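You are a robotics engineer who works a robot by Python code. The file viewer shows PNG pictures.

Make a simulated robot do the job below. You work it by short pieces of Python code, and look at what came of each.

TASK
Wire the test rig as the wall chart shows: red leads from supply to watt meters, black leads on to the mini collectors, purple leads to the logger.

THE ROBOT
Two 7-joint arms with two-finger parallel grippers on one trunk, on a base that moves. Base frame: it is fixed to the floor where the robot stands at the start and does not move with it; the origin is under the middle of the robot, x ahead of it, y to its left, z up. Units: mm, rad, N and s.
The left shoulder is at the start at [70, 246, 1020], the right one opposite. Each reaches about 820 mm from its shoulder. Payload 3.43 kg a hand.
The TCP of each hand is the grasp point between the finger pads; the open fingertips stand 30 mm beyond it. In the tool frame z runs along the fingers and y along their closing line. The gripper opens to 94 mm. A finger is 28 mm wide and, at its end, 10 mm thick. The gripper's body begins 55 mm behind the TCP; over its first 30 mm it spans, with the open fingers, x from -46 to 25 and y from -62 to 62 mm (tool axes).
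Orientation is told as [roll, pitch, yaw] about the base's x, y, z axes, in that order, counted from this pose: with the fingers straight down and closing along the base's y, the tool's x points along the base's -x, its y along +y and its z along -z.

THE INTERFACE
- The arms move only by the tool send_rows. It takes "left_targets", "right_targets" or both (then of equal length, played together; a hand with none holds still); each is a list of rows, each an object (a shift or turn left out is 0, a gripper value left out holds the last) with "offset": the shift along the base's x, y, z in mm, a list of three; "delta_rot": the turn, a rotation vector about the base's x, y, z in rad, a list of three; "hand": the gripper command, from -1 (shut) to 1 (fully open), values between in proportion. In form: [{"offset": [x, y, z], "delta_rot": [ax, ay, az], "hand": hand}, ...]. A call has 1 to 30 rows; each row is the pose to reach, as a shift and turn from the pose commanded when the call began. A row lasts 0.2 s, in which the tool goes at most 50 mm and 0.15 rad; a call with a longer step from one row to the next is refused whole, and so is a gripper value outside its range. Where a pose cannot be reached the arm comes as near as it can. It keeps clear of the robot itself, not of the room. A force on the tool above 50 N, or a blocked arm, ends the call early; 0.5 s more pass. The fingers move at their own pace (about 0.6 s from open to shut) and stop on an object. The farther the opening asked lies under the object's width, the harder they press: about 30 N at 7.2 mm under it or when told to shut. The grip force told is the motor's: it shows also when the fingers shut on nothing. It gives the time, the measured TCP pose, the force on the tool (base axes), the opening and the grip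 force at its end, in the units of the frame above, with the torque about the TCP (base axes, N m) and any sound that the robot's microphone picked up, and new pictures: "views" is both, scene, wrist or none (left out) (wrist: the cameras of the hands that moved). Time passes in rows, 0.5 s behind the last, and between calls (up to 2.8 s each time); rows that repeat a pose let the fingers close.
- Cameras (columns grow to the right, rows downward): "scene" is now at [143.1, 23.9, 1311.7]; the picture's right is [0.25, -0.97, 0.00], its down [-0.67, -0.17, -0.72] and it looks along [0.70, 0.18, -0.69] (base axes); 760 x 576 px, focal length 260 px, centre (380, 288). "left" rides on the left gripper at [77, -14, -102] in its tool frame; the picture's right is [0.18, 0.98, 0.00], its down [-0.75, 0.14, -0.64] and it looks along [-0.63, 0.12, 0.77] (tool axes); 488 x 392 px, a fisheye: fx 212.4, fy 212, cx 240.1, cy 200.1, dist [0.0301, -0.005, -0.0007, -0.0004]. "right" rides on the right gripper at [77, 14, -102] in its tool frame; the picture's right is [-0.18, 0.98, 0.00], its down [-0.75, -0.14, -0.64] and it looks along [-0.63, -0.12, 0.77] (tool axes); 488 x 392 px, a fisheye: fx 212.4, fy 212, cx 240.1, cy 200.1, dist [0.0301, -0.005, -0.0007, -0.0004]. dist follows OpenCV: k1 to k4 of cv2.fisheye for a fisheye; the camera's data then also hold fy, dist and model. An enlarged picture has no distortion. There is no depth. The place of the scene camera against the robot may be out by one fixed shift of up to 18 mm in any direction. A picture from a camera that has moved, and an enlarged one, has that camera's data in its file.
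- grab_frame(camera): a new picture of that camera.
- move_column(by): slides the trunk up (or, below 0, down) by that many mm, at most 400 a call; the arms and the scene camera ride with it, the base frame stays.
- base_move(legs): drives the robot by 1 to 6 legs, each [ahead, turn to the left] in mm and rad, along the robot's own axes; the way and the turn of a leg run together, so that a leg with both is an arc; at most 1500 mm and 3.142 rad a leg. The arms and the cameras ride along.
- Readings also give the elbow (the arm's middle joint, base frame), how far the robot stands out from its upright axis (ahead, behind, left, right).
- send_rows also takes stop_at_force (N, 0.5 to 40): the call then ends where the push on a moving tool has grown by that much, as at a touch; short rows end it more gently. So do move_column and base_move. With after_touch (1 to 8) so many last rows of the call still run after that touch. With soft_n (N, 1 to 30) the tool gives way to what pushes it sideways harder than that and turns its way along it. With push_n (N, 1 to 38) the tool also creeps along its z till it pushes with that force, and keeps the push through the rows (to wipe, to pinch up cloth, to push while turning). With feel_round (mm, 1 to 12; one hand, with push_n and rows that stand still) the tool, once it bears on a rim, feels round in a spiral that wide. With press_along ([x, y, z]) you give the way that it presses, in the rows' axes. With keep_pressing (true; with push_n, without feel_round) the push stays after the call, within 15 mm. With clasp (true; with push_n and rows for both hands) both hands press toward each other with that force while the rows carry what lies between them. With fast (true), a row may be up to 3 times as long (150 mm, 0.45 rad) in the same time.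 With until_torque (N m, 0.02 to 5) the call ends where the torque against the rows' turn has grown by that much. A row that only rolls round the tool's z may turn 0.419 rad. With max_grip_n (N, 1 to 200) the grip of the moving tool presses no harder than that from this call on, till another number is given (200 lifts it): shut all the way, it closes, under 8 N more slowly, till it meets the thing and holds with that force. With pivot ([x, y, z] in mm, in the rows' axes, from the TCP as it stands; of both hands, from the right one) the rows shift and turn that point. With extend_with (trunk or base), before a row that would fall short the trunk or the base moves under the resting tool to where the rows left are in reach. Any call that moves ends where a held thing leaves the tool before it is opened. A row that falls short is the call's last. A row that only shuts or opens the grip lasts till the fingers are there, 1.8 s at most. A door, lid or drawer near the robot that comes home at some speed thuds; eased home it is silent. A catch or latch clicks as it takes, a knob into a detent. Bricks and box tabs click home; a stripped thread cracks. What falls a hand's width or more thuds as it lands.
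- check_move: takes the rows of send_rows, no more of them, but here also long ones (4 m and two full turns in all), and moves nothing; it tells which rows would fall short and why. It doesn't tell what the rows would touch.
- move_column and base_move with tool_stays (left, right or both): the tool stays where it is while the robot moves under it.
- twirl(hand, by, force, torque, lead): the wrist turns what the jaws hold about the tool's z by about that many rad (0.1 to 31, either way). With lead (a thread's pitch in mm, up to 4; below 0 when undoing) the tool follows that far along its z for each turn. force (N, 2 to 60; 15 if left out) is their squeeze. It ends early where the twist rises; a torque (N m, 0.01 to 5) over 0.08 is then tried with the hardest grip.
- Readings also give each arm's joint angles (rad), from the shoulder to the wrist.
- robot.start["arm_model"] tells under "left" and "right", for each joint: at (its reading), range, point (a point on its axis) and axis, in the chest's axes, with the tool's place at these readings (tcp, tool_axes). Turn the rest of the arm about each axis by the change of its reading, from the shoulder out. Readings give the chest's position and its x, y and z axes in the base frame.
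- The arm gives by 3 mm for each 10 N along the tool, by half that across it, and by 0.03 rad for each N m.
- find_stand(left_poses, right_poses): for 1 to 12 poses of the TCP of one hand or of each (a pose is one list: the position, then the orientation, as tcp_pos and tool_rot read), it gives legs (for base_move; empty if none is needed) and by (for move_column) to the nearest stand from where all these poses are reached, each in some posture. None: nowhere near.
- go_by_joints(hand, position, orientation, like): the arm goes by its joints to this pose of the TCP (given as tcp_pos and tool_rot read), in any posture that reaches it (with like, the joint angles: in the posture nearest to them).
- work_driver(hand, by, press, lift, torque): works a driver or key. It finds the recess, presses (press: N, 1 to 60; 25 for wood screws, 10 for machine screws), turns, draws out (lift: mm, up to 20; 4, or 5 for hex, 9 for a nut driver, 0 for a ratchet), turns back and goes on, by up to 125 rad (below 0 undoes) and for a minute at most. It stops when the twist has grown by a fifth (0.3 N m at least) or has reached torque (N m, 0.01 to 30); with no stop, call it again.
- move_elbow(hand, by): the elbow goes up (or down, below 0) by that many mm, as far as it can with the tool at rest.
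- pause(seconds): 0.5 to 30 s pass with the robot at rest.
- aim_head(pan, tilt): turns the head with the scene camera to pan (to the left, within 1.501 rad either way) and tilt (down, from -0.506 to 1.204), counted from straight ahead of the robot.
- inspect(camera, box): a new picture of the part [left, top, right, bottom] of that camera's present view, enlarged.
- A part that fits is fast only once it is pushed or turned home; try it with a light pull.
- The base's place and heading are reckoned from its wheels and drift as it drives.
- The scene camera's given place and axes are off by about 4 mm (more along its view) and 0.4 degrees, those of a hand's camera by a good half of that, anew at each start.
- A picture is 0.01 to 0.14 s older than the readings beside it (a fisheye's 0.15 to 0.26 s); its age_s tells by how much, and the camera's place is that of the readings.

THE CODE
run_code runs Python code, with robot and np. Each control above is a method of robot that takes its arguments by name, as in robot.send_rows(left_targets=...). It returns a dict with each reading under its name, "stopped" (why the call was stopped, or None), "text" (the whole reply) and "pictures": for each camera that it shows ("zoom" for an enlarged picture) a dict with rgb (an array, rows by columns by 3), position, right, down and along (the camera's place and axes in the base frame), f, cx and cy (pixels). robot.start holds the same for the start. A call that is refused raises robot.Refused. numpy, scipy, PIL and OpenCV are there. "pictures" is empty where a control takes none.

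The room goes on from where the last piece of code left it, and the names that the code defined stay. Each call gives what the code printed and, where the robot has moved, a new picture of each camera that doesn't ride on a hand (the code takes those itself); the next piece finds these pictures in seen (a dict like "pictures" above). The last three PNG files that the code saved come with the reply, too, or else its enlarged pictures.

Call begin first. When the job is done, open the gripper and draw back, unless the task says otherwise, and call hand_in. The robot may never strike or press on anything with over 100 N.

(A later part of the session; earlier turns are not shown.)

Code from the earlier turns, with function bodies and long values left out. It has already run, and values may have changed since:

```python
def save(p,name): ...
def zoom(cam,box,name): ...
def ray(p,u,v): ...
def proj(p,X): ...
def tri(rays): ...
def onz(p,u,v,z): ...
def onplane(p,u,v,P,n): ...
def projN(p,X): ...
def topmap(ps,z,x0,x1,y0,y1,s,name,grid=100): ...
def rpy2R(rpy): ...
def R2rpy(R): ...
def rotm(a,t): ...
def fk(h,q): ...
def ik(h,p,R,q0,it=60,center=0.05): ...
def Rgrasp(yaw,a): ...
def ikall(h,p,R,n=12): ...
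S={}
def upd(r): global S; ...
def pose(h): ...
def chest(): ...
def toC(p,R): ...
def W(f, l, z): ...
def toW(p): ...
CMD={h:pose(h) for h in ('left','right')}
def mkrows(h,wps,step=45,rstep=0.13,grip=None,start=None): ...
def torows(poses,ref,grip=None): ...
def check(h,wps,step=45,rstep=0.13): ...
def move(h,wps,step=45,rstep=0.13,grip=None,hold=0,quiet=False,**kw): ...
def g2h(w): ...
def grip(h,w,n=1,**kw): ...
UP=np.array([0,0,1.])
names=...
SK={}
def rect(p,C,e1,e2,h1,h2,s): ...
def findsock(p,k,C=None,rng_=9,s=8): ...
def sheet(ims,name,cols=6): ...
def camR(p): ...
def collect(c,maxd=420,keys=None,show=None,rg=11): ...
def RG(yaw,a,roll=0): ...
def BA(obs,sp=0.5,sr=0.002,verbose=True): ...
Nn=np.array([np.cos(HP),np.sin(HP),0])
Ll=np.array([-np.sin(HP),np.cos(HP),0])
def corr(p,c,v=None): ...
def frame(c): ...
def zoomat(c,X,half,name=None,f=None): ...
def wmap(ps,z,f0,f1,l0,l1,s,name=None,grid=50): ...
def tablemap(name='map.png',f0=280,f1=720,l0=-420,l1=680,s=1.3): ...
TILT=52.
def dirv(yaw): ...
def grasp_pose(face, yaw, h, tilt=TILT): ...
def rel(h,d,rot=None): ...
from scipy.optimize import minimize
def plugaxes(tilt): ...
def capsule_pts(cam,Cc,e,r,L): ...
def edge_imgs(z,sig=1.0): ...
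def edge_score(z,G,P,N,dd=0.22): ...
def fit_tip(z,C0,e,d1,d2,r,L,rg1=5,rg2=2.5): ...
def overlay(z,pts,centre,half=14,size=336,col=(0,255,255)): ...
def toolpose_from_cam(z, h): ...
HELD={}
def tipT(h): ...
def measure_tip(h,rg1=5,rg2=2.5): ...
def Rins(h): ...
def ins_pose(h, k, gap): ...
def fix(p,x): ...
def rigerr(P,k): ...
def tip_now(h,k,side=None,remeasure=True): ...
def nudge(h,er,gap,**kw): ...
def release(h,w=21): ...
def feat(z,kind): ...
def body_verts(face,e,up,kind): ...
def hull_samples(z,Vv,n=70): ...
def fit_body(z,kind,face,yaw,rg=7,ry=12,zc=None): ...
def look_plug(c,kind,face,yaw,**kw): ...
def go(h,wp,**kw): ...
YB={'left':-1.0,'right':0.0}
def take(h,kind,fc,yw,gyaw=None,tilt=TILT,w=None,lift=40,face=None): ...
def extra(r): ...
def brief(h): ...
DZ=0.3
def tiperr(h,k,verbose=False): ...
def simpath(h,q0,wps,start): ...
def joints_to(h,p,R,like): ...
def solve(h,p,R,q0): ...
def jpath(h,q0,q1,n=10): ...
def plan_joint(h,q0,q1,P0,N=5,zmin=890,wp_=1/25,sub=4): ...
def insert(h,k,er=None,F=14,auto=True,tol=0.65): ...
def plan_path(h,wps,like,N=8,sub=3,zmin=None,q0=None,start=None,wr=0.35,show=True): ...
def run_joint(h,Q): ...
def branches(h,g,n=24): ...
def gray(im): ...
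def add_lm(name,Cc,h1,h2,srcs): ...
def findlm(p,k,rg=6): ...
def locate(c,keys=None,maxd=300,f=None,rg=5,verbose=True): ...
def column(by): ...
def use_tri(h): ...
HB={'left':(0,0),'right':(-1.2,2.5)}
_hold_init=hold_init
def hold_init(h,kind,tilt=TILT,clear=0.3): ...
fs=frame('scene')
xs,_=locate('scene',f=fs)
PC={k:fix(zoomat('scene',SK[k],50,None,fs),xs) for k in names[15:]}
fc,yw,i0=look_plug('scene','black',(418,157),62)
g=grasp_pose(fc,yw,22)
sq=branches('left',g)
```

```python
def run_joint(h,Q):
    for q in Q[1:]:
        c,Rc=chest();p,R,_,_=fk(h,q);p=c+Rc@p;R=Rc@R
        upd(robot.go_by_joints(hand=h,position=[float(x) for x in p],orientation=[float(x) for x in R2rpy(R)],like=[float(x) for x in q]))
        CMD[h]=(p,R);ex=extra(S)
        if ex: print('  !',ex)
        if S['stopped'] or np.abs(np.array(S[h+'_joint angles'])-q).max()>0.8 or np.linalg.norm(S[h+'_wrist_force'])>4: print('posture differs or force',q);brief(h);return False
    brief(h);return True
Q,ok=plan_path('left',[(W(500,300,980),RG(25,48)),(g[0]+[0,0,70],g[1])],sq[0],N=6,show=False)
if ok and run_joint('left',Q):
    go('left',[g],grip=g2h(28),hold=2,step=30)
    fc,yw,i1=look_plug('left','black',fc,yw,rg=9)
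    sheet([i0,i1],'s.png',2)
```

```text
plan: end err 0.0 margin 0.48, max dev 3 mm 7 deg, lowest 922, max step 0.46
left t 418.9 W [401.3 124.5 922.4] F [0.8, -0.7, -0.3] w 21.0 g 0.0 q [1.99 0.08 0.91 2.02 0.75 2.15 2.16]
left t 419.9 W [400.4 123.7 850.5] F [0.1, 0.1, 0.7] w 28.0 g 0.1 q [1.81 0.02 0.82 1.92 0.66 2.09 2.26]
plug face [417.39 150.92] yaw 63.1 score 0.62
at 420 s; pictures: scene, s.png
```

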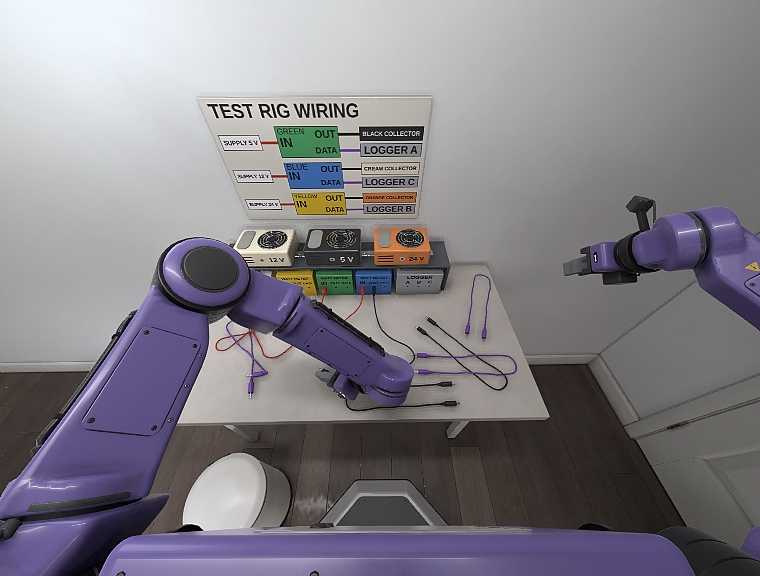

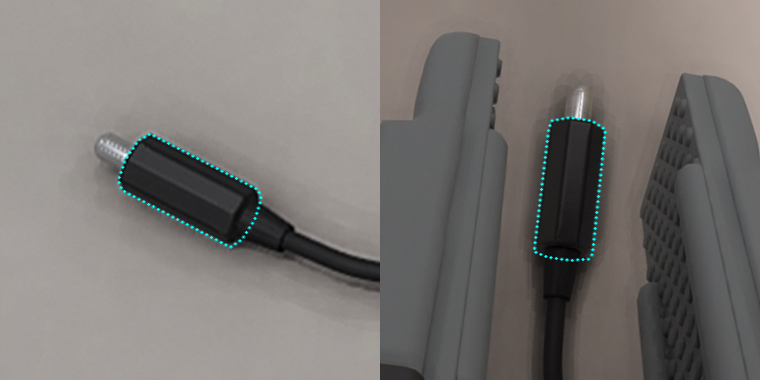

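```python
ims=take('left','black',fc,yw)
if ims:
    sheet(ims,'s0.png',2)
    go('left',[(W(430,150,920),RG(50,TILT)),(W(520,280,960),RG(10,TILT)),(W(570,340,965),RG(0,TILT)),ins_pose('left','cream',25)],step=20,rstep=0.1,hold=2)
    er=tip_now('left','cream')
```

```text
! ['stopped in row 6 (left hand): force stop']
touch at z 830.0 (expected 829.8) F [0.6, 0.2, 0.2]
left width 10.1 force 30.5 F [-0.1, 0.0, 0.5]
tip s 45.17 y -2.72 hg -24.30 (moved 2.22 -1.72) score 5.45
left t 426.2 W [404.9 120.8 869.7] F [-0.7, 0.0, 0.3] w 10.0 g 30.4 q [1.85 0.03 0.85 1.93 0.69 2.11 2.22]
tip s 45.79 y -2.73 hg -24.30 (moved 0.62 -0.01) score 4.79
left t 431.1 W [614.4 339.3 964.5] F [1.0, -0.6, -0.3] w 10.1 g 30.3 q [2.39 0.91 0.33 1.91 0.47 0.55 1.52]
tip s 46.37 y -0.93 hg -24.30 (moved 0.58 1.80) score 7.19
left fix [-0.39 -0.07 -0.78  1.14 -2.37 -3.15] n 19 median mrad 0.62 out []
own cam: tip centre err (n,l,z) [-29.58  -2.64   1.65]
at 431 s; pictures: scene, s0.png, s.png
```

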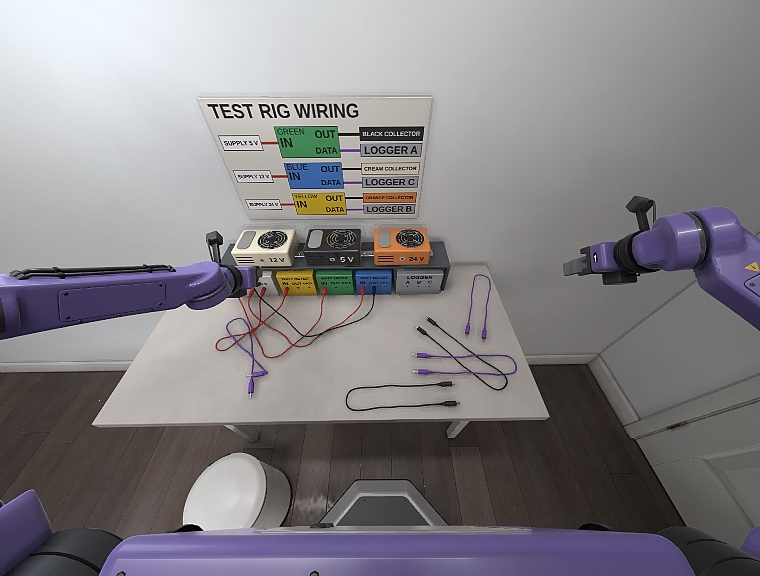

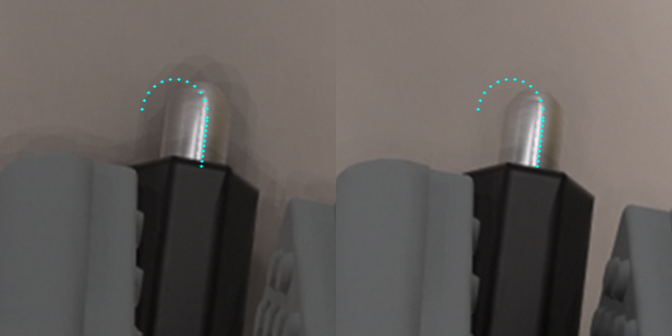

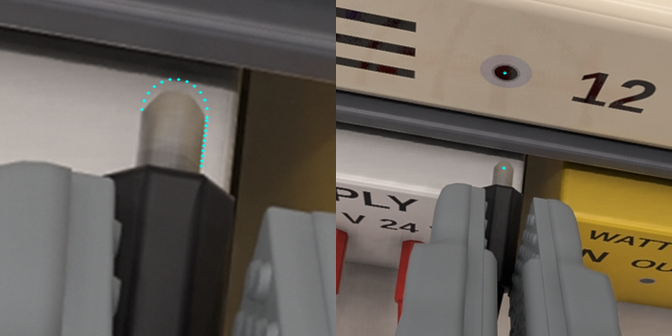

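```python
def front_pts(cam,Cc,e,y,u,H):
    Fc=Cc-(H['pl']-H['r'])*e;b=H['hb'];t=b*np.tan(np.pi/8)
    vs=[(-b,t),(-t,b),(t,b),(b,t)];P=[];N=[]
    v=Fc-cam;v/=np.linalg.norm(v)
    for (a0,h0),(a1,h1) in zip(vs[:-1],vs[1:]):
        A=Fc+a0*y+h0*u;B=Fc+a1*y+h1*u;n=np.cross(B-A,v);n/=np.linalg.norm(n)
        if n@e<0:n=-n
        for s_ in np.linspace(0.1,0.9,7): P.append(A+(B-A)*s_);N.append(n)
    return np.array(P),np.array(N)
def measure_tip(h,rg1=5,rg2=2.5):
    H=HELD[h];f=frame(h);p,R=toolpose_from_cam(f,h)
    e,y,u=[R@a for a in plugaxes(H['tilt'])]
    C0=p+R@tipT(h)
    z=zoomat(h,C0-6*e,41,None,f);G=edge_imgs(z)
    P1,N1=capsule_pts(z['position'],C0,e,H['r'],H['pl']-H['r']-3);P2,N2=front_pts(z['position'],C0,e,y,u,H)
    sc=lambda a,b:edge_score(z,G,P1+a*e+b*y,N1)+edge_score(z,G,P2+a*e+b*y,N2)
    best=max((sc(a,b),a,b) for a in np.arange(-rg1,rg1+.01,0.25) for b in np.arange(-rg2,rg2+.01,0.25))
    o=minimize(lambda x:-sc(*x),best[1:],method='Nelder-Mead',options=dict(xatol=0.01,fatol=1e-3,initial_simplex=np.array(best[1:])+np.array([[0,0],[.15,0],[0,.15]])))
    ds,dy=o.x;H['s']+=ds;H['y']+=dy;d=ds*e+dy*y
    print('tip s %.2f y %.2f hg %.2f (moved %.2f %.2f) score %.2f'%(H['s'],H['y'],H['hg'],ds,dy,-o.fun))
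    return overlay(z,np.vstack([P1[:25:2],P1[25::4],P1[26::4],P2[::2]])+d,C0+d-5*e)
er=tip_now('left','cream')
```

```text
tip s 45.46 y -0.93 hg -24.30 (moved -0.91 0.00) score 18.83
left fix [-0.39 -0.07 -0.78  1.13 -2.36 -3.14] n 19 median mrad 0.62 out []
own cam: tip centre err (n,l,z) [-30.49  -2.64   1.66]
at 431 s; pictures: s.png
```

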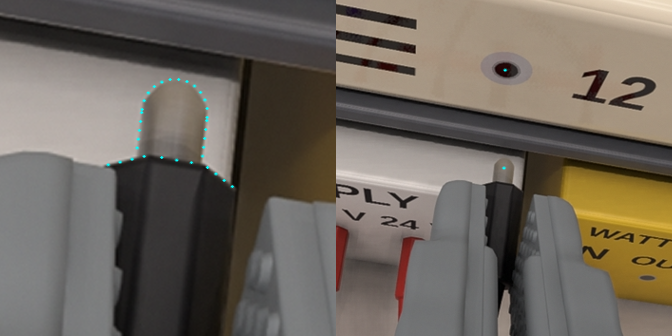

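```python
if insert('left','cream'):
    move('left',[(W(530,500,1080),RG(0,35))],quiet=True)
    ps=tablemap()
```

```text
tip err [-30.49  -2.64   1.36]
  tip err [-7.93 -1.69 -0.58]
  tip err [-5.94 -0.83 -0.54]
  tip err [-5.8   0.26 -0.67]
  tip err [-5.63  1.19  0.03]
  ! ['heard: snap']
left t 438.3 W [652.5 343.2 962.4] F [-13.3, -0.6, -0.8] w 10.1 g 29.6 q [2.29 0.8  0.37 1.73 0.62 0.44 1.5 ]
  tip err [ 7.11 -0.03 -0.17]
snap True good True
left width 21.1 force 0.0 F [-0.8, -0.2, -0.5]
left t 441.6 W [ 617.5  345.  1022.9] F [0.1, -0.2, -0.3] w 21.1 g 0.0 q [2.6  0.82 0.21 1.92 0.78 0.46 1.38]
at 444 s; pictures: scene, s.png, map.png
```

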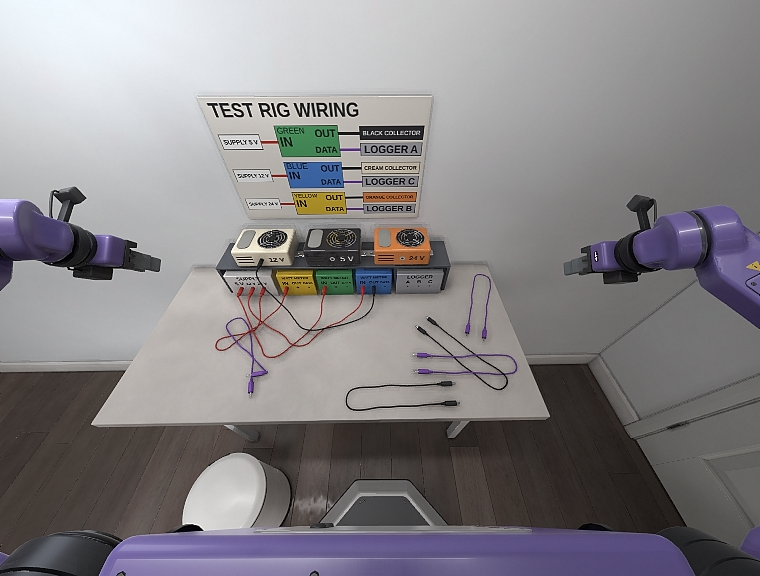

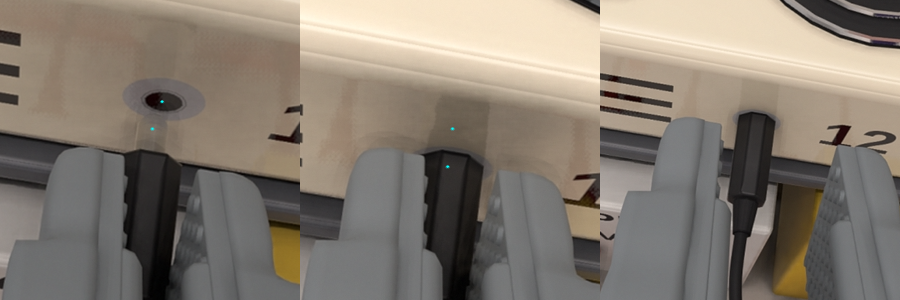

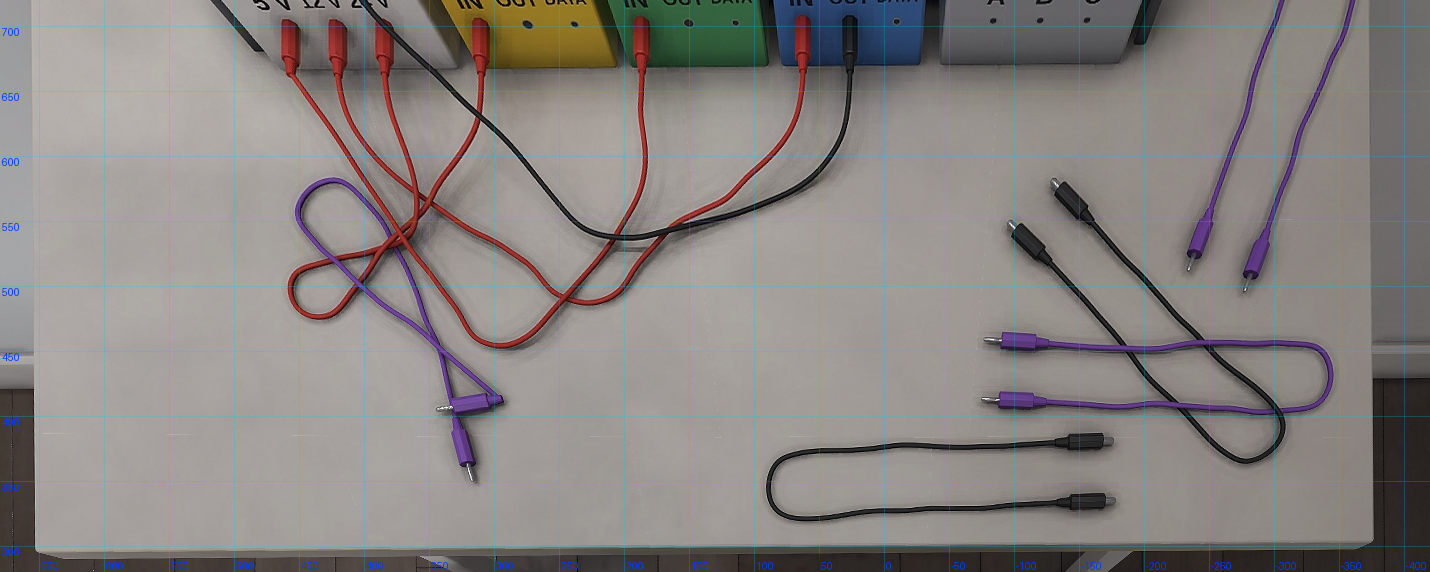

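```python
fc,yw,i0=look_plug('scene','black',(335,-167),-88)
g=grasp_pose(fc,yw,22)
sq=branches('left',g)
Q,ok=plan_path('left',[(W(500,200,1010),RG(-35,48)),(g[0]+[0,0,80],g[1])],[1.4,0.35,1.3,1.9,0.8,0.6,0.05],N=6)
if ok and run_joint('left',Q):
    go('left',[g],grip=g2h(28),hold=2,step=30)
    fc,yw,i1=look_plug('left','black',fc,yw,rg=9)
    sheet([i0,i1],'s.png',2)
```

```text
plug face [ 334.25 -168.9 ] yaw -87.9 score 0.53
left 0.51 [ 1.77  0.15  0.84  2.   -0.31  0.26  1.82] elbow [358. 268.  38.]
left 0.51 [ 0.44  0.36  2.03  2.    0.55  1.14 -0.66] elbow [ 202.  323. -248.]
left 0.51 [1.22 0.44 1.32 2.   0.76 0.54 0.13] elbow [ 325.  343. -100.]
left 0.32 [ 1.99 -0.08  0.67  2.    2.43 -0.44 -0.32] elbow [342. 205.  95.]
plan: end err 0.0 margin 0.39, max dev 6 mm 9 deg, lowest 932, max step 0.34
[[ 2.62  1.6   0.77  1.79  1.06  1.46 -0.21]
 [ 2.4   1.62  0.9   2.06  1.12  1.26 -0.08]
 [ 2.17  1.49  1.01  2.21  1.18  0.98  0.05]
 [ 1.97  1.29  1.11  2.27  1.23  0.78  0.1 ]
 [ 1.79  1.05  1.22  2.28  1.29  0.72  0.08]
 [ 1.63  0.78  1.29  2.27  1.1   0.61  0.17]
 [ 1.49  0.44  1.32  2.12  0.91  0.56  0.24]]
left t 451.8 W [ 332.5 -133.3  932.4] F [-0.1, -0.7, -0.2] w 21.1 g 0.0 q [1.5  0.44 1.3  2.11 0.89 0.55 0.26]
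left t 453.0 W [ 334.  -131.9  853.3] F [-0.5, -0.1, 0.2] w 28.0 g 0.0 q [1.32 0.4  1.22 1.98 0.72 0.45 0.28]
plug face [ 338.52 -166.15] yaw -88.2 score 0.60
at 453 s; pictures: scene, s.png
```

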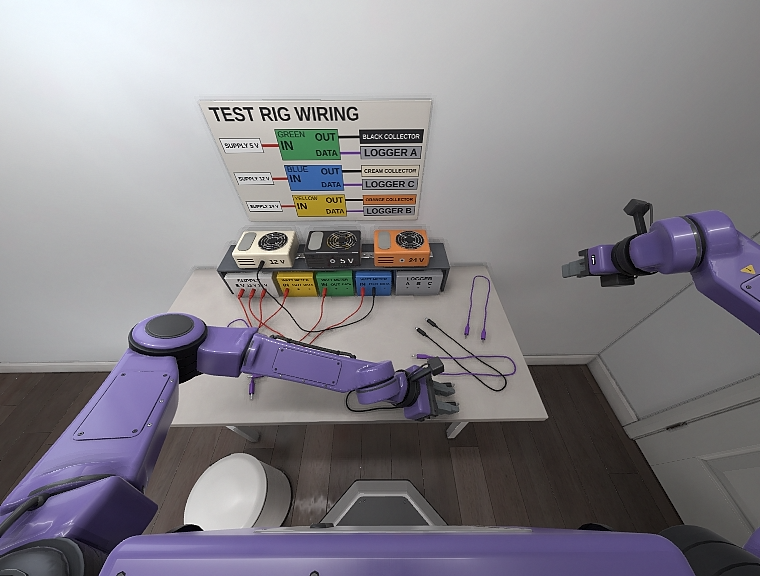

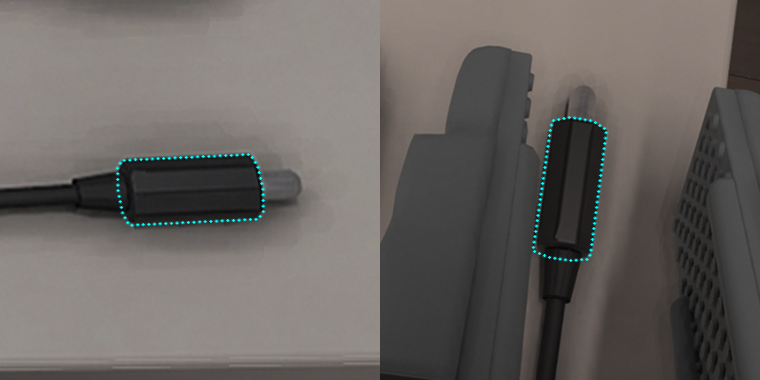

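```python
def pre(h,k,up=45,gap=25):
    p,R=ins_pose(h,k,gap);return [(p+UP*up-10*Nn,R),(p,R)]
ims=take('left','black',fc,yw)
if ims:
    sheet(ims,'s0.png',2)
    go('left',[(W(350,-125,930),RG(-88,TILT)),(W(470,-20,960),RG(-55,TILT)),(W(560,170,940),RG(-10,TILT))],step=22,rstep=0.1)
    go('left',pre('left','Yout'),step=15,hold=2)
    er=tip_now('left','Yout')
```

```text
! ['stopped in row 6 (left hand): force stop']
touch at z 829.9 (expected 829.8) F [-0.3, -0.6, 0.4]
left width 10.2 force 29.9 F [0.0, 0.4, 0.8]
tip s 42.80 y -0.22 hg -24.30 (moved -0.15 0.78) score 13.52
left t 459.5 W [ 333.8 -133.3  868.6] F [0.0, 0.4, -0.9] w 10.1 g 30.3 q [1.38 0.4  1.22 2.01 0.78 0.45 0.28]
tip s 42.82 y -0.25 hg -24.30 (moved 0.02 -0.03) score 17.34
left t 464.3 W [560.3 171.3 940. ] F [0.2, 0.5, 0.0] w 10.2 g 30.5 q [1.42 1.03 1.41 2.12 0.15 1.12 1.03]
left t 467.0 W [599.5 260.1 863.9] F [-0.3, -0.4, 0.2] w 10.2 g 30.0 q [1.28 1.05 1.39 1.88 0.03 0.97 1.21]
tip s 42.79 y -0.17 hg -24.30 (moved -0.02 0.07) score 16.80
left fix [-0.43  0.39 -1.62  1.38 -1.33 -0.26] n 17 median mrad 0.49 out []
own cam: tip centre err (n,l,z) [-30.66   0.22   2.57]
at 467 s; pictures: scene, s0.png, s.png
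```

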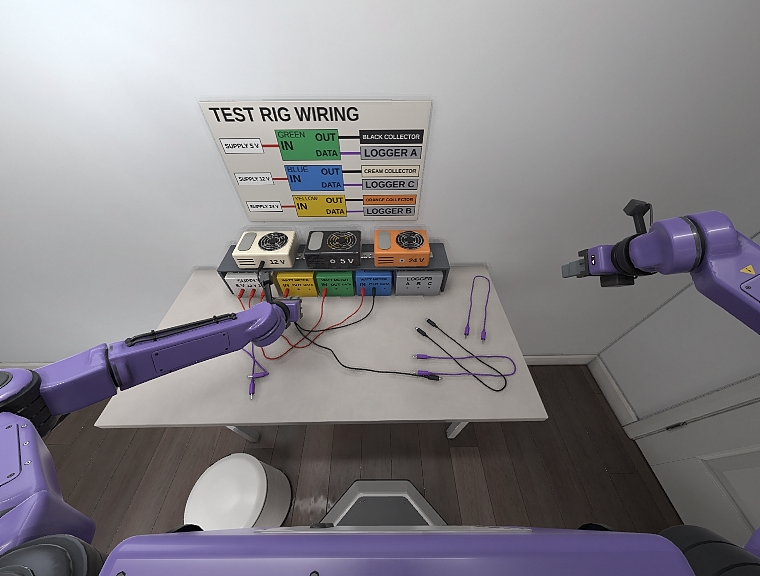

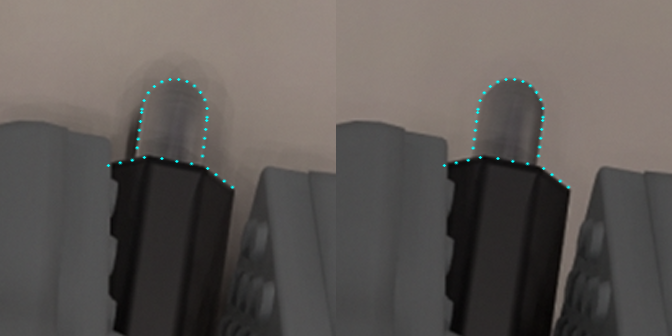

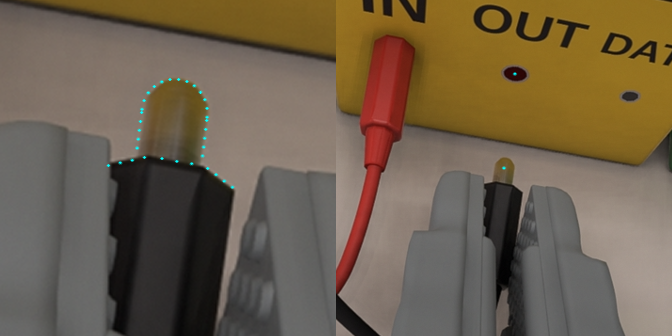

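```python
p,R=CMD['left']
go('left',[(p+UP*40-30*Nn,R),(W(500,270,915),R),(W(490,420,915),R)],step=15,quiet=True)
go('left',[(W(500,270,915),R)],step=20,quiet=True)
go('left',pre('left','Yout'),step=15,hold=2)
er=tip_now('left','Yout')
```

```text
left t 476.7 W [599.4 260.6 866.4] F [1.0, 0.6, -0.7] w 10.1 g 30.2 q [1.32 1.04 1.33 1.87 0.02 0.96 1.25]
tip s 42.79 y -0.28 hg -24.30 (moved -0.01 -0.11) score 16.60
left fix [ 0.05  0.54 -1.89  2.29 -0.39 -0.66] n 17 median mrad 0.49 out []
own cam: tip centre err (n,l,z) [-29.24   0.34   3.02]
at 477 s; pictures: scene, s.png
```

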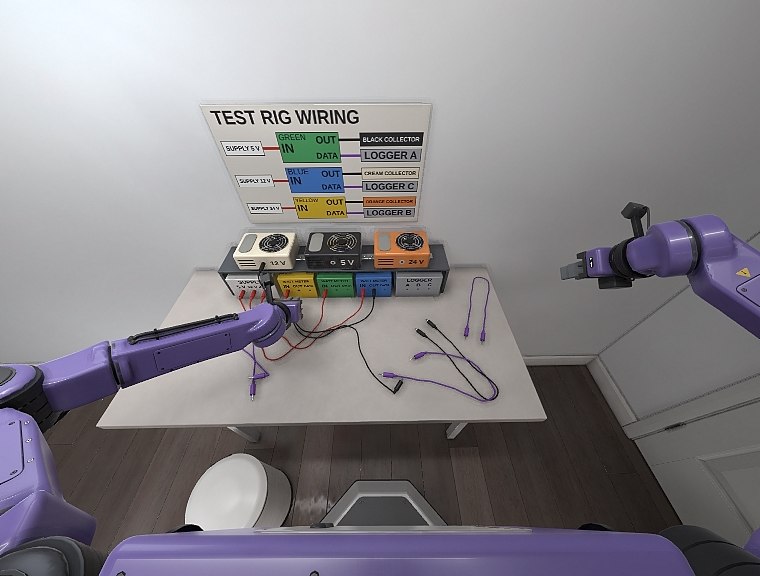

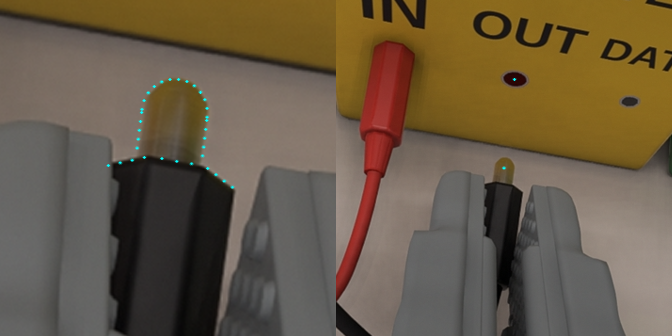

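```python
if insert('left','Yout'):
    move('left',[(W(540,300,1000),RG(0,45)),(W(530,500,1080),RG(0,35))],quiet=True)
    ps=tablemap()
```

```text
tip err [-29.24   0.34   2.72]
  tip err [-7.17 -1.48 -1.41]
  tip err [-6.09 -1.29 -1.39]
  tip err [-5.92  0.1  -0.64]
  ! ['heard: snap']
left t 483.2 W [636.4 259.7 864.4] F [-12.2, 0.7, -0.9] w 10.2 g 30.0 q [1.35 0.95 1.34 1.7  0.14 0.88 1.21]
  tip err [ 7.25  0.15 -0.36]
snap True good True
left width 21.2 force 0.1 F [0.6, -0.4, 0.1]
left t 486.5 W [602.3 261.2 924.4] F [-0.3, 0.2, 0.2] w 21.2 g 0.0 q [1.47 1.09 1.33 1.96 0.18 1.01 1.12]
at 489 s; pictures: scene, s.png, map.png
```

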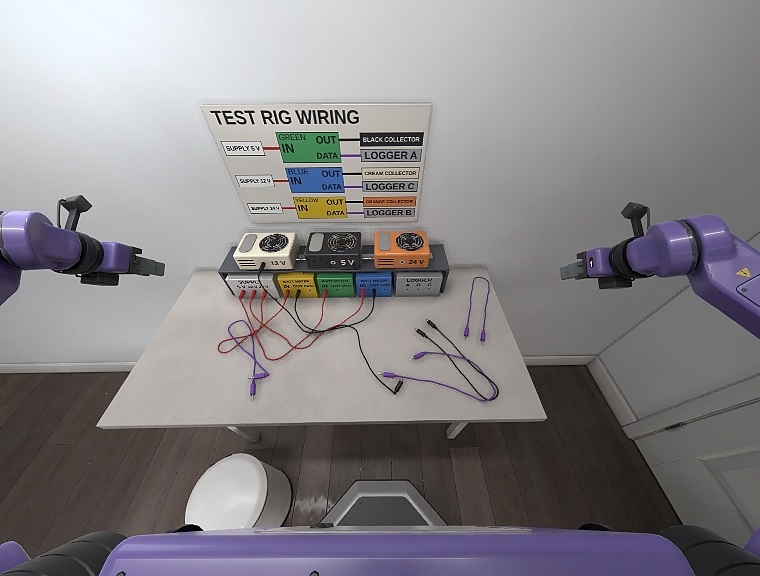

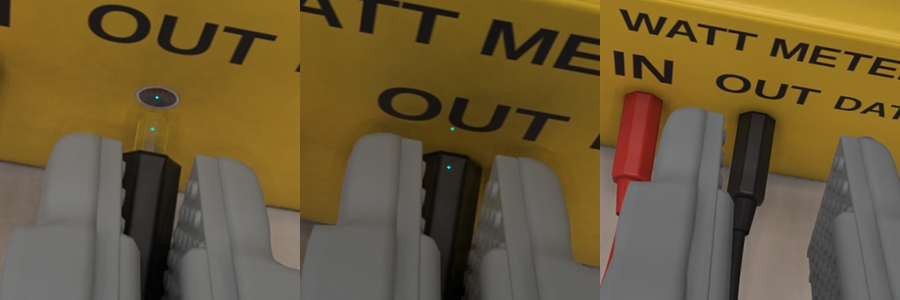

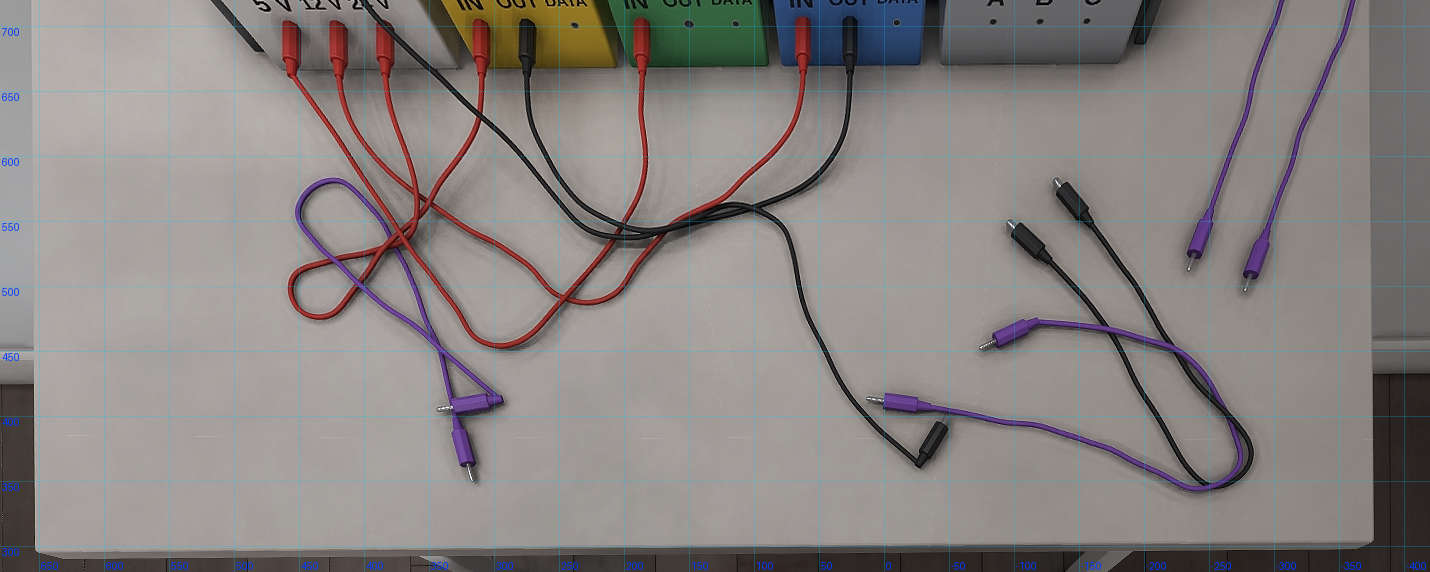

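```python
fc,yw,i0=look_plug('scene','black',(393,-44),-32)
g=grasp_pose(fc,yw,22)
sq=branches('left',g);sq2=branches('right',g)
fs=frame('scene');zoomat('scene',W(400,-230,805),48,'z2.png',fs)
sheet([i0],'s.png',1);print(S['chest position'])
```

```text
plug face [391.95 -44.77] yaw -31.5 score 0.54
left 0.25 [ 1.8   0.08  0.73  2.27 -2.55 -1.43 -0.45] elbow [357. 249.  45.]
left 0.25 [ 1.04  0.57  1.28  2.27 -0.49  1.5   1.04] elbow [ 289.  377. -139.]
right 0.31 [ 1.61 -0.09  0.95  1.99  0.11  2.31  1.9 ] elbow [ 356. -196.   -7.]
right 0.23 [ 1.71 -0.17  0.89  1.99 -1.33 -2.14  0.42] elbow [ 351. -174.   22.]
right 0.2 [-0.38 -0.21  2.27  1.99  2.43 -1.8  -1.44] elbow [ -15. -165. -266.]
right 0.19 [-0.39 -0.21  2.27  1.99 -1.84  1.79  0.57] elbow [ -17. -162. -264.]
[125.9, 127.3, 1165.0]
at 489 s; pictures: z2.png, s.png
```

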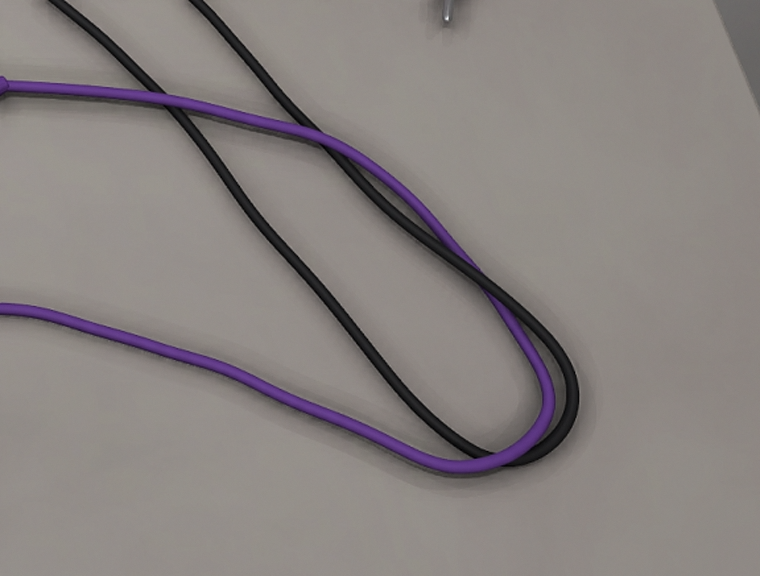

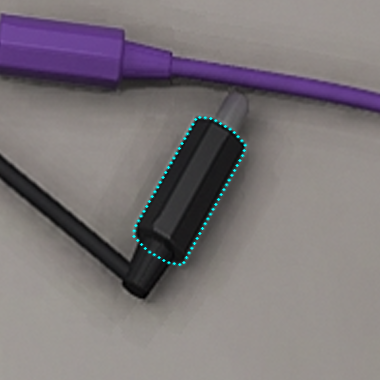

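```python
wp=[(W(480,-150,990),RG(-10,48)),(g[0]+[0,0,60],g[1]),g]
print(check('right',wp))
Q,ok=plan_path('right',wp[:2],[1.55,0.1,1.1,2.05,-0.1,2.3,1.8],N=5)
if ok and run_joint('right',Q):
    go('right',[g],grip=g2h(23),hold=2,step=30)
    fc,yw,i1=look_plug('right','black',fc,yw,rg=9)
    sheet([i0,i1],'s.png',2)
```

```text
every row is in reach
plan: end err 0.0 margin 0.30, max dev 4 mm 9 deg, lowest 912, max step 0.43
[[ 2.11  1.53  1.17  1.97  1.    1.34  0.1 ]
 [ 2.07  1.43  1.13  2.21  0.75  1.38  0.53]
 [ 2.02  1.11  1.1   2.27  0.59  1.54  0.94]
 [ 2.    0.71  1.05  2.27  0.41  1.73  1.34]
 [ 1.94  0.31  1.02  2.26  0.33  2.    1.71]
 [ 1.85 -0.1   1.02  2.09  0.39  2.21  1.98]]
right t 495.4 W [360.7 -27.  913.5] F [-0.2, 0.6, 0.4] w 21.0 g 0.0 q [ 1.83 -0.09  1.03  2.1   0.35  2.24  1.96]
right t 496.5 W [360.5 -25.9 852.3] F [0.2, 1.1, -0.3] w 23.1 g 0.1 q [ 1.69 -0.16  0.9   1.98  0.28  2.17  2.05]
plug face [390.8  -42.44] yaw -32.0 score 0.52
at 497 s; pictures: scene, s.png
```

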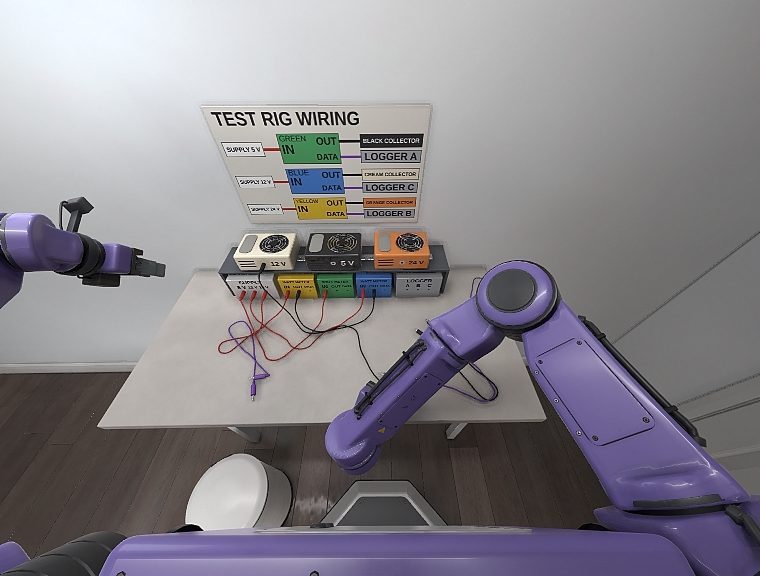

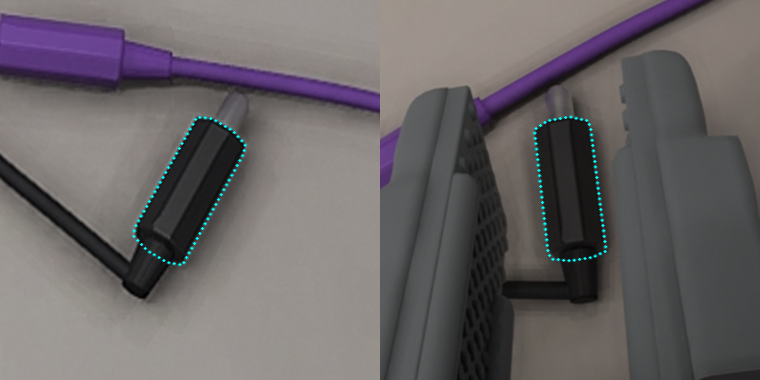

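```python
ims=take('right','black',fc,yw,face=37)
if ims:
    sheet(ims,'s0.png',2)
    go('right',[(W(390,-30,930),RG(-25,TILT)),(W(560,-58,965),RG(0,TILT)),ins_pose('right','orange',25)],step=20,rstep=0.1,hold=2)
    er=tip_now('right','orange')
```

```text
! ['stopped in row 8 (right hand): force stop']
touch at z 829.0 (expected 829.8) F [-0.7, -0.4, 0.2]
right width 10.0 force 29.8 F [0.4, 0.2, 0.8]
tip s 45.90 y -0.66 hg -21.80 (moved 3.15 -1.36) score 11.83
right t 503.4 W [362.1 -22.2 870.1] F [-0.3, 0.0, 0.0] w 10.0 g 29.8 q [ 1.73 -0.15  0.94  2.    0.31  2.2   2.02]
tip s 46.07 y -0.34 hg -21.80 (moved 0.17 0.32) score 14.15
right t 507.1 W [614.5 -58.  962.2] F [-0.5, 0.5, 0.6] w 10.0 g 30.1 q [1.82 0.4  1.04 1.75 0.37 1.23 1.42]
tip s 45.89 y -0.22 hg -21.80 (moved -0.18 0.12) score 14.03
right fix [ 1.69  0.14 -0.6  -1.8  -0.19  0.33] n 21 median mrad 0.32 out []
own cam: tip centre err (n,l,z) [-30.05  -0.62  -0.46]
at 507 s; pictures: scene, s0.png, s.png
```

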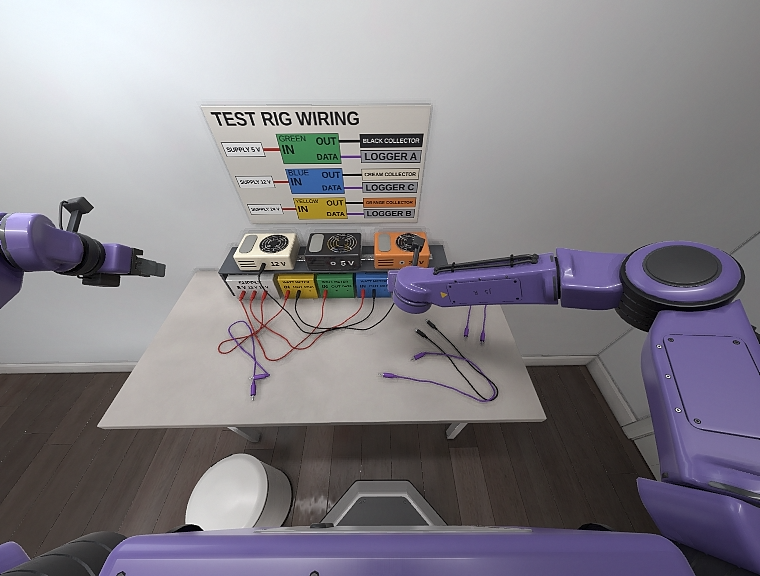

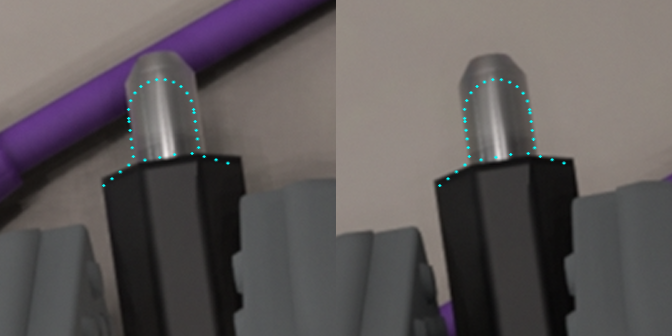

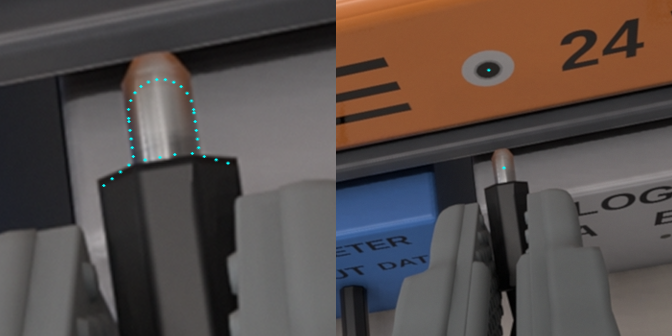

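```python
def putdown(h,face,yaw,w=26,slide=40):
    g=grasp_pose(face,yaw,0)
    go(h,[(g[0]-slide*dirv(yaw)+UP*50,g[1]),(g[0]-slide*dirv(yaw)+UP*12,g[1]),(g[0]+UP*6,g[1])],step=15,rstep=0.1,quiet=True)
    move(h,[rel(h,-UP*12)],step=1,stop_at_force=3,quiet=True);brief(h)
    grip(h,w)
    move(h,[rel(h,UP*22)],step=8,hold=2,quiet=True)
go('right',[(W(560,-50,940),RG(0,TILT))],step=20,quiet=True)
putdown('right',(600,-45),-15)
fc,yw,i1=look_plug('right','black',(600,-45),-15,rg=9,ry=21)
sheet([i1],'s.png',1)
```

```text
! ['stopped in row 11 (right hand): force stop']
right t 513.7 W [566.9 -36.4 829.9] F [-0.4, 0.0, 1.4] w 10.0 g 30.1 q [1.58 0.12 0.92 1.58 0.18 1.52 1.74]
right width 26.0 force 0.1 F [-1.4, 0.1, 0.6]
plug face [602.92 -45.03] yaw -8.4 score 0.54
at 516 s; pictures: scene, s.png
```

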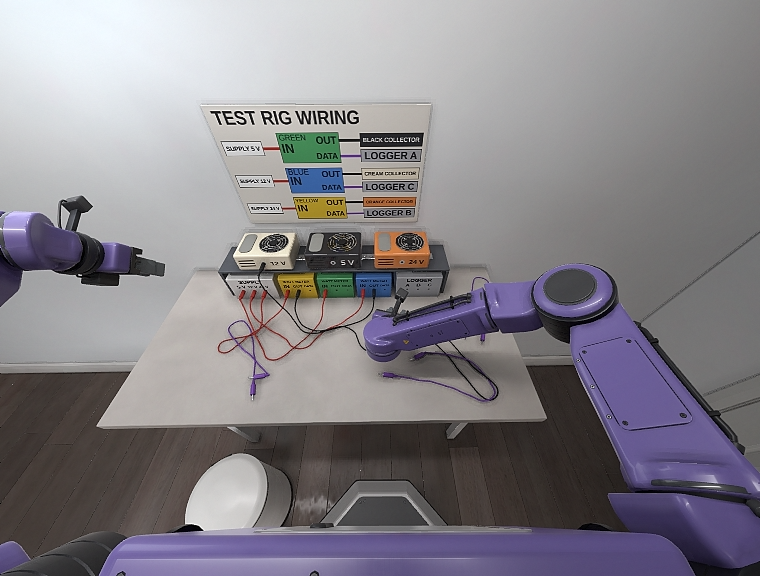

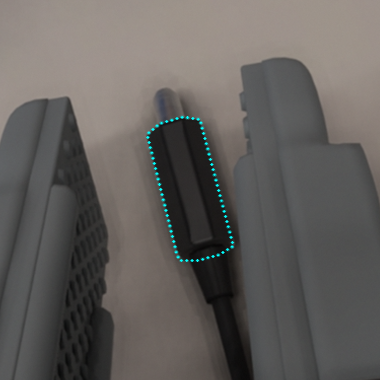

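```python
ims=take('right','black',fc,yw,face=36.5)
if ims:
    sheet(ims,'s0.png',2)
    go('right',[(W(565,-58,965),RG(0,TILT)),ins_pose('right','orange',25)],step=20,rstep=0.1,hold=2)
    er=tip_now('right','orange')
```

```text
! ['stopped in row 9 (right hand): force stop']
touch at z 829.3 (expected 829.8) F [0.1, -0.4, 0.8]
right width 10.1 force 30.1 F [-0.3, 0.0, 0.6]
tip s 43.55 y -0.88 hg -21.80 (moved 1.30 -1.58) score 13.80
right t 522.6 W [551.7 -39.8 869.7] F [0.6, 0.2, 0.4] w 10.1 g 29.7 q [1.7  0.22 0.93 1.77 0.17 1.5  1.7 ]
tip s 43.60 y -0.87 hg -21.80 (moved 0.04 0.00) score 18.07
right t 524.6 W [621.  -60.4 960.9] F [-0.2, 0.9, 0.2] w 10.0 g 30.0 q [1.83 0.41 1.03 1.74 0.38 1.21 1.43]
tip s 43.61 y -0.84 hg -21.80 (moved 0.01 0.03) score 17.11
right fix [ 0.89  2.53 -2.52 -0.2  -1.44 -0.07] n 20 median mrad 0.40 out [('qorange', 3.1)]
own cam: tip centre err (n,l,z) [-31.42  -2.18  -0.23]
at 525 s; pictures: scene, s0.png, s.png
```

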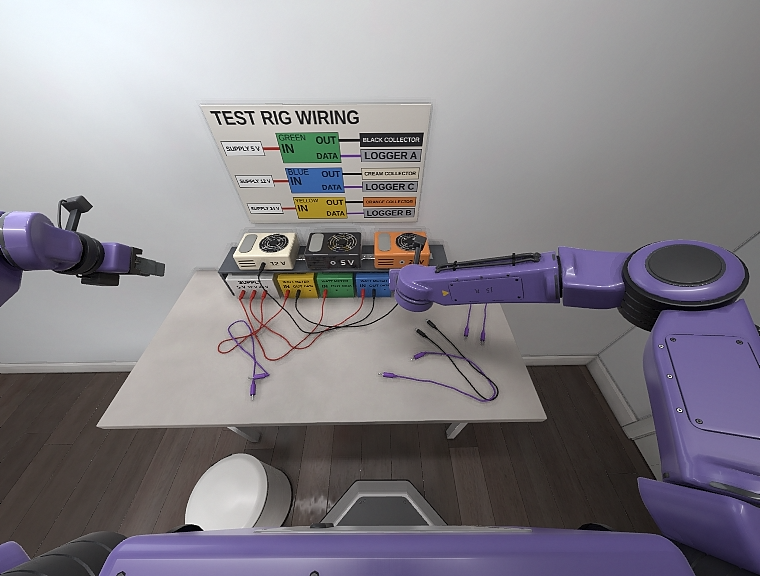

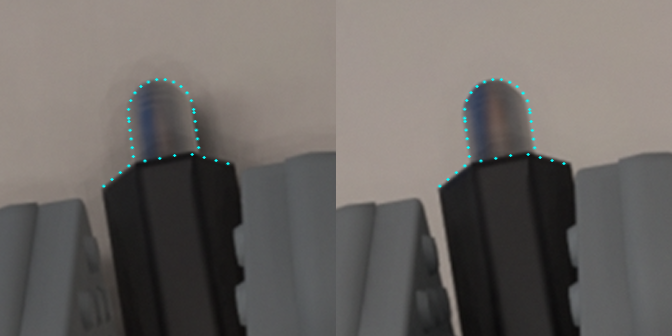

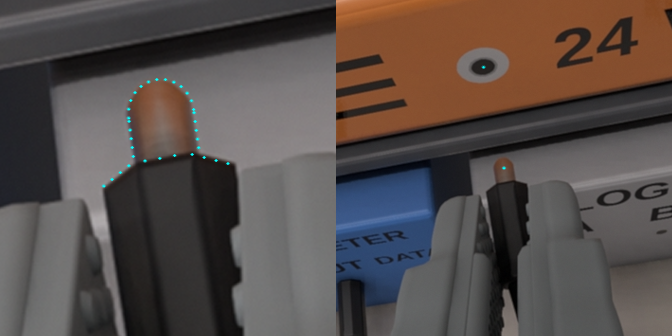

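```python
YB['right']=0.0
if insert('right','orange'):
    move('right',[(W(560,-200,1040),RG(0,45)),(W(530,-450,1080),RG(0,35))],quiet=True)
    ps=tablemap()
```

```text
tip err [-31.42  -2.18  -0.53]
  tip err [-4.71 -0.12 -0.28]
  ! ['heard: snap', 'stopped in row 19 (right hand): force stop']
right t 530.4 W [656.3 -57.4 961.9] F [-4.7, -1.4, 0.6] w 10.0 g 29.7 q [1.78 0.35 1.06 1.57 0.46 1.13 1.36]
  tip err [ 7.32  1.22 -0.21]
snap True good True
right width 21.0 force 0.1 F [0.6, -0.2, 0.0]
right t 533.7 W [ 617.5  -58.6 1020.3] F [-0.4, -0.1, 0.1] w 21.0 g 0.1 q [1.94 0.43 1.08 1.78 0.5  1.25 1.33]
at 536 s; pictures: scene, s.png, map.png
```

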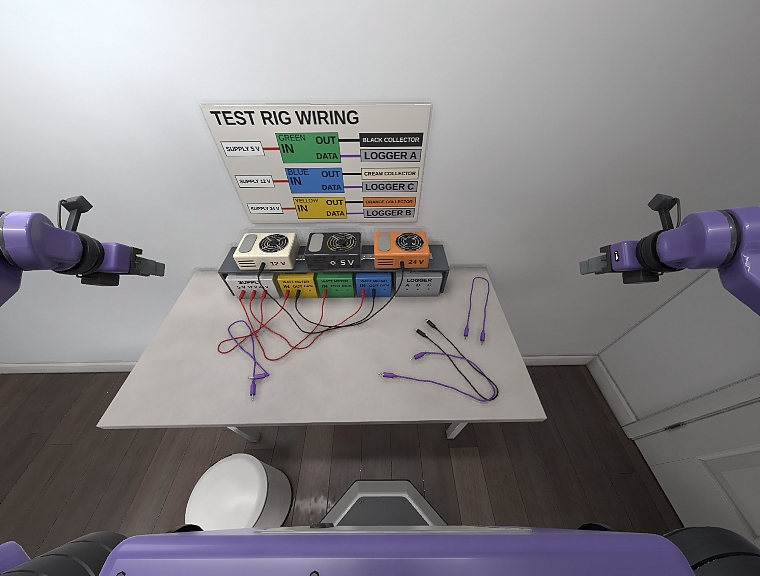

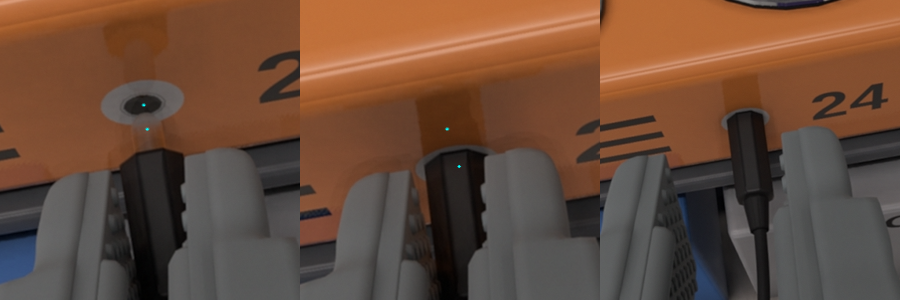

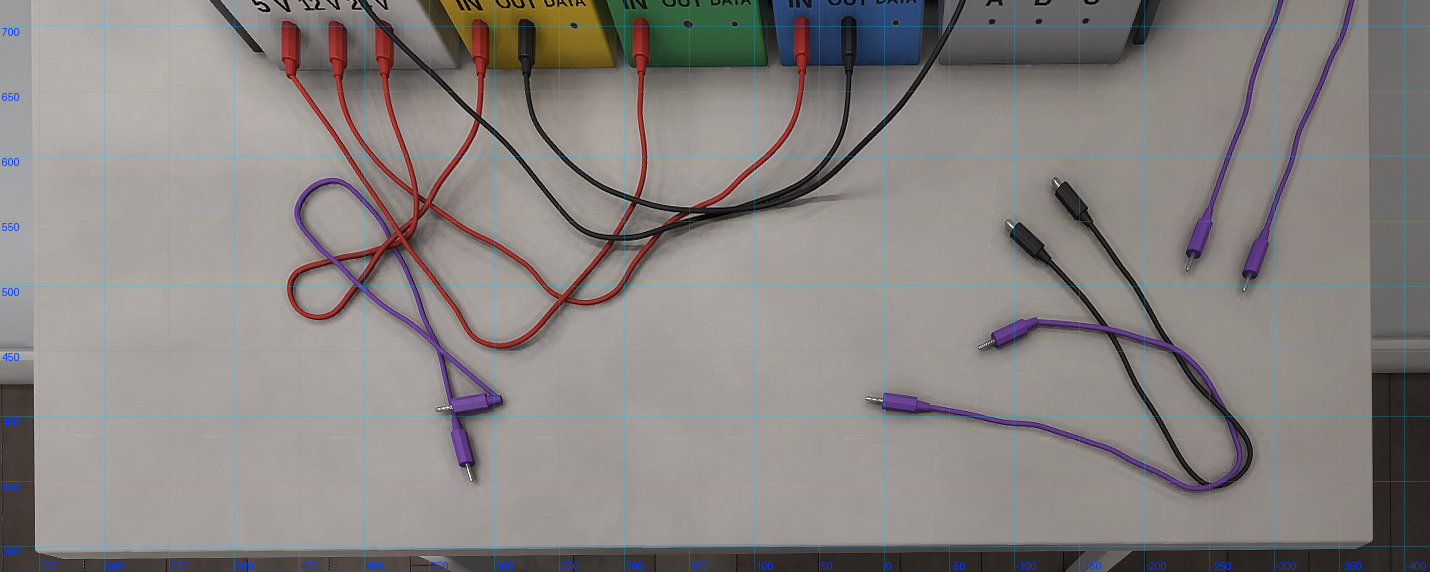

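```python
fc,yw,i0=look_plug('scene','purple',(455,-84),112)
g=grasp_pose(fc,yw,22)
sq=branches('right',g);print(S['right_joint angles'])
sheet([i0],'s.png',1)
```

```text
plug face [457.8  -84.81] yaw 114.9 score 0.52
right 1.06 [ 1.46  0.76  1.16  1.45 -0.21 -1.25  1.66] elbow [ 297. -425.  -37.]
right 0.91 [ 1.11  0.8   1.66  1.45  1.82  1.43 -2.06] elbow [ 271. -433.  -97.]
right 0.84 [ 1.85  0.44  0.47  1.45  0.51 -1.16  1.18] elbow [ 334. -358.   49.]
[2.435, 1.567, 0.897, 1.906, 1.037, 1.374, -0.028]
at 536 s; pictures: s.png
```

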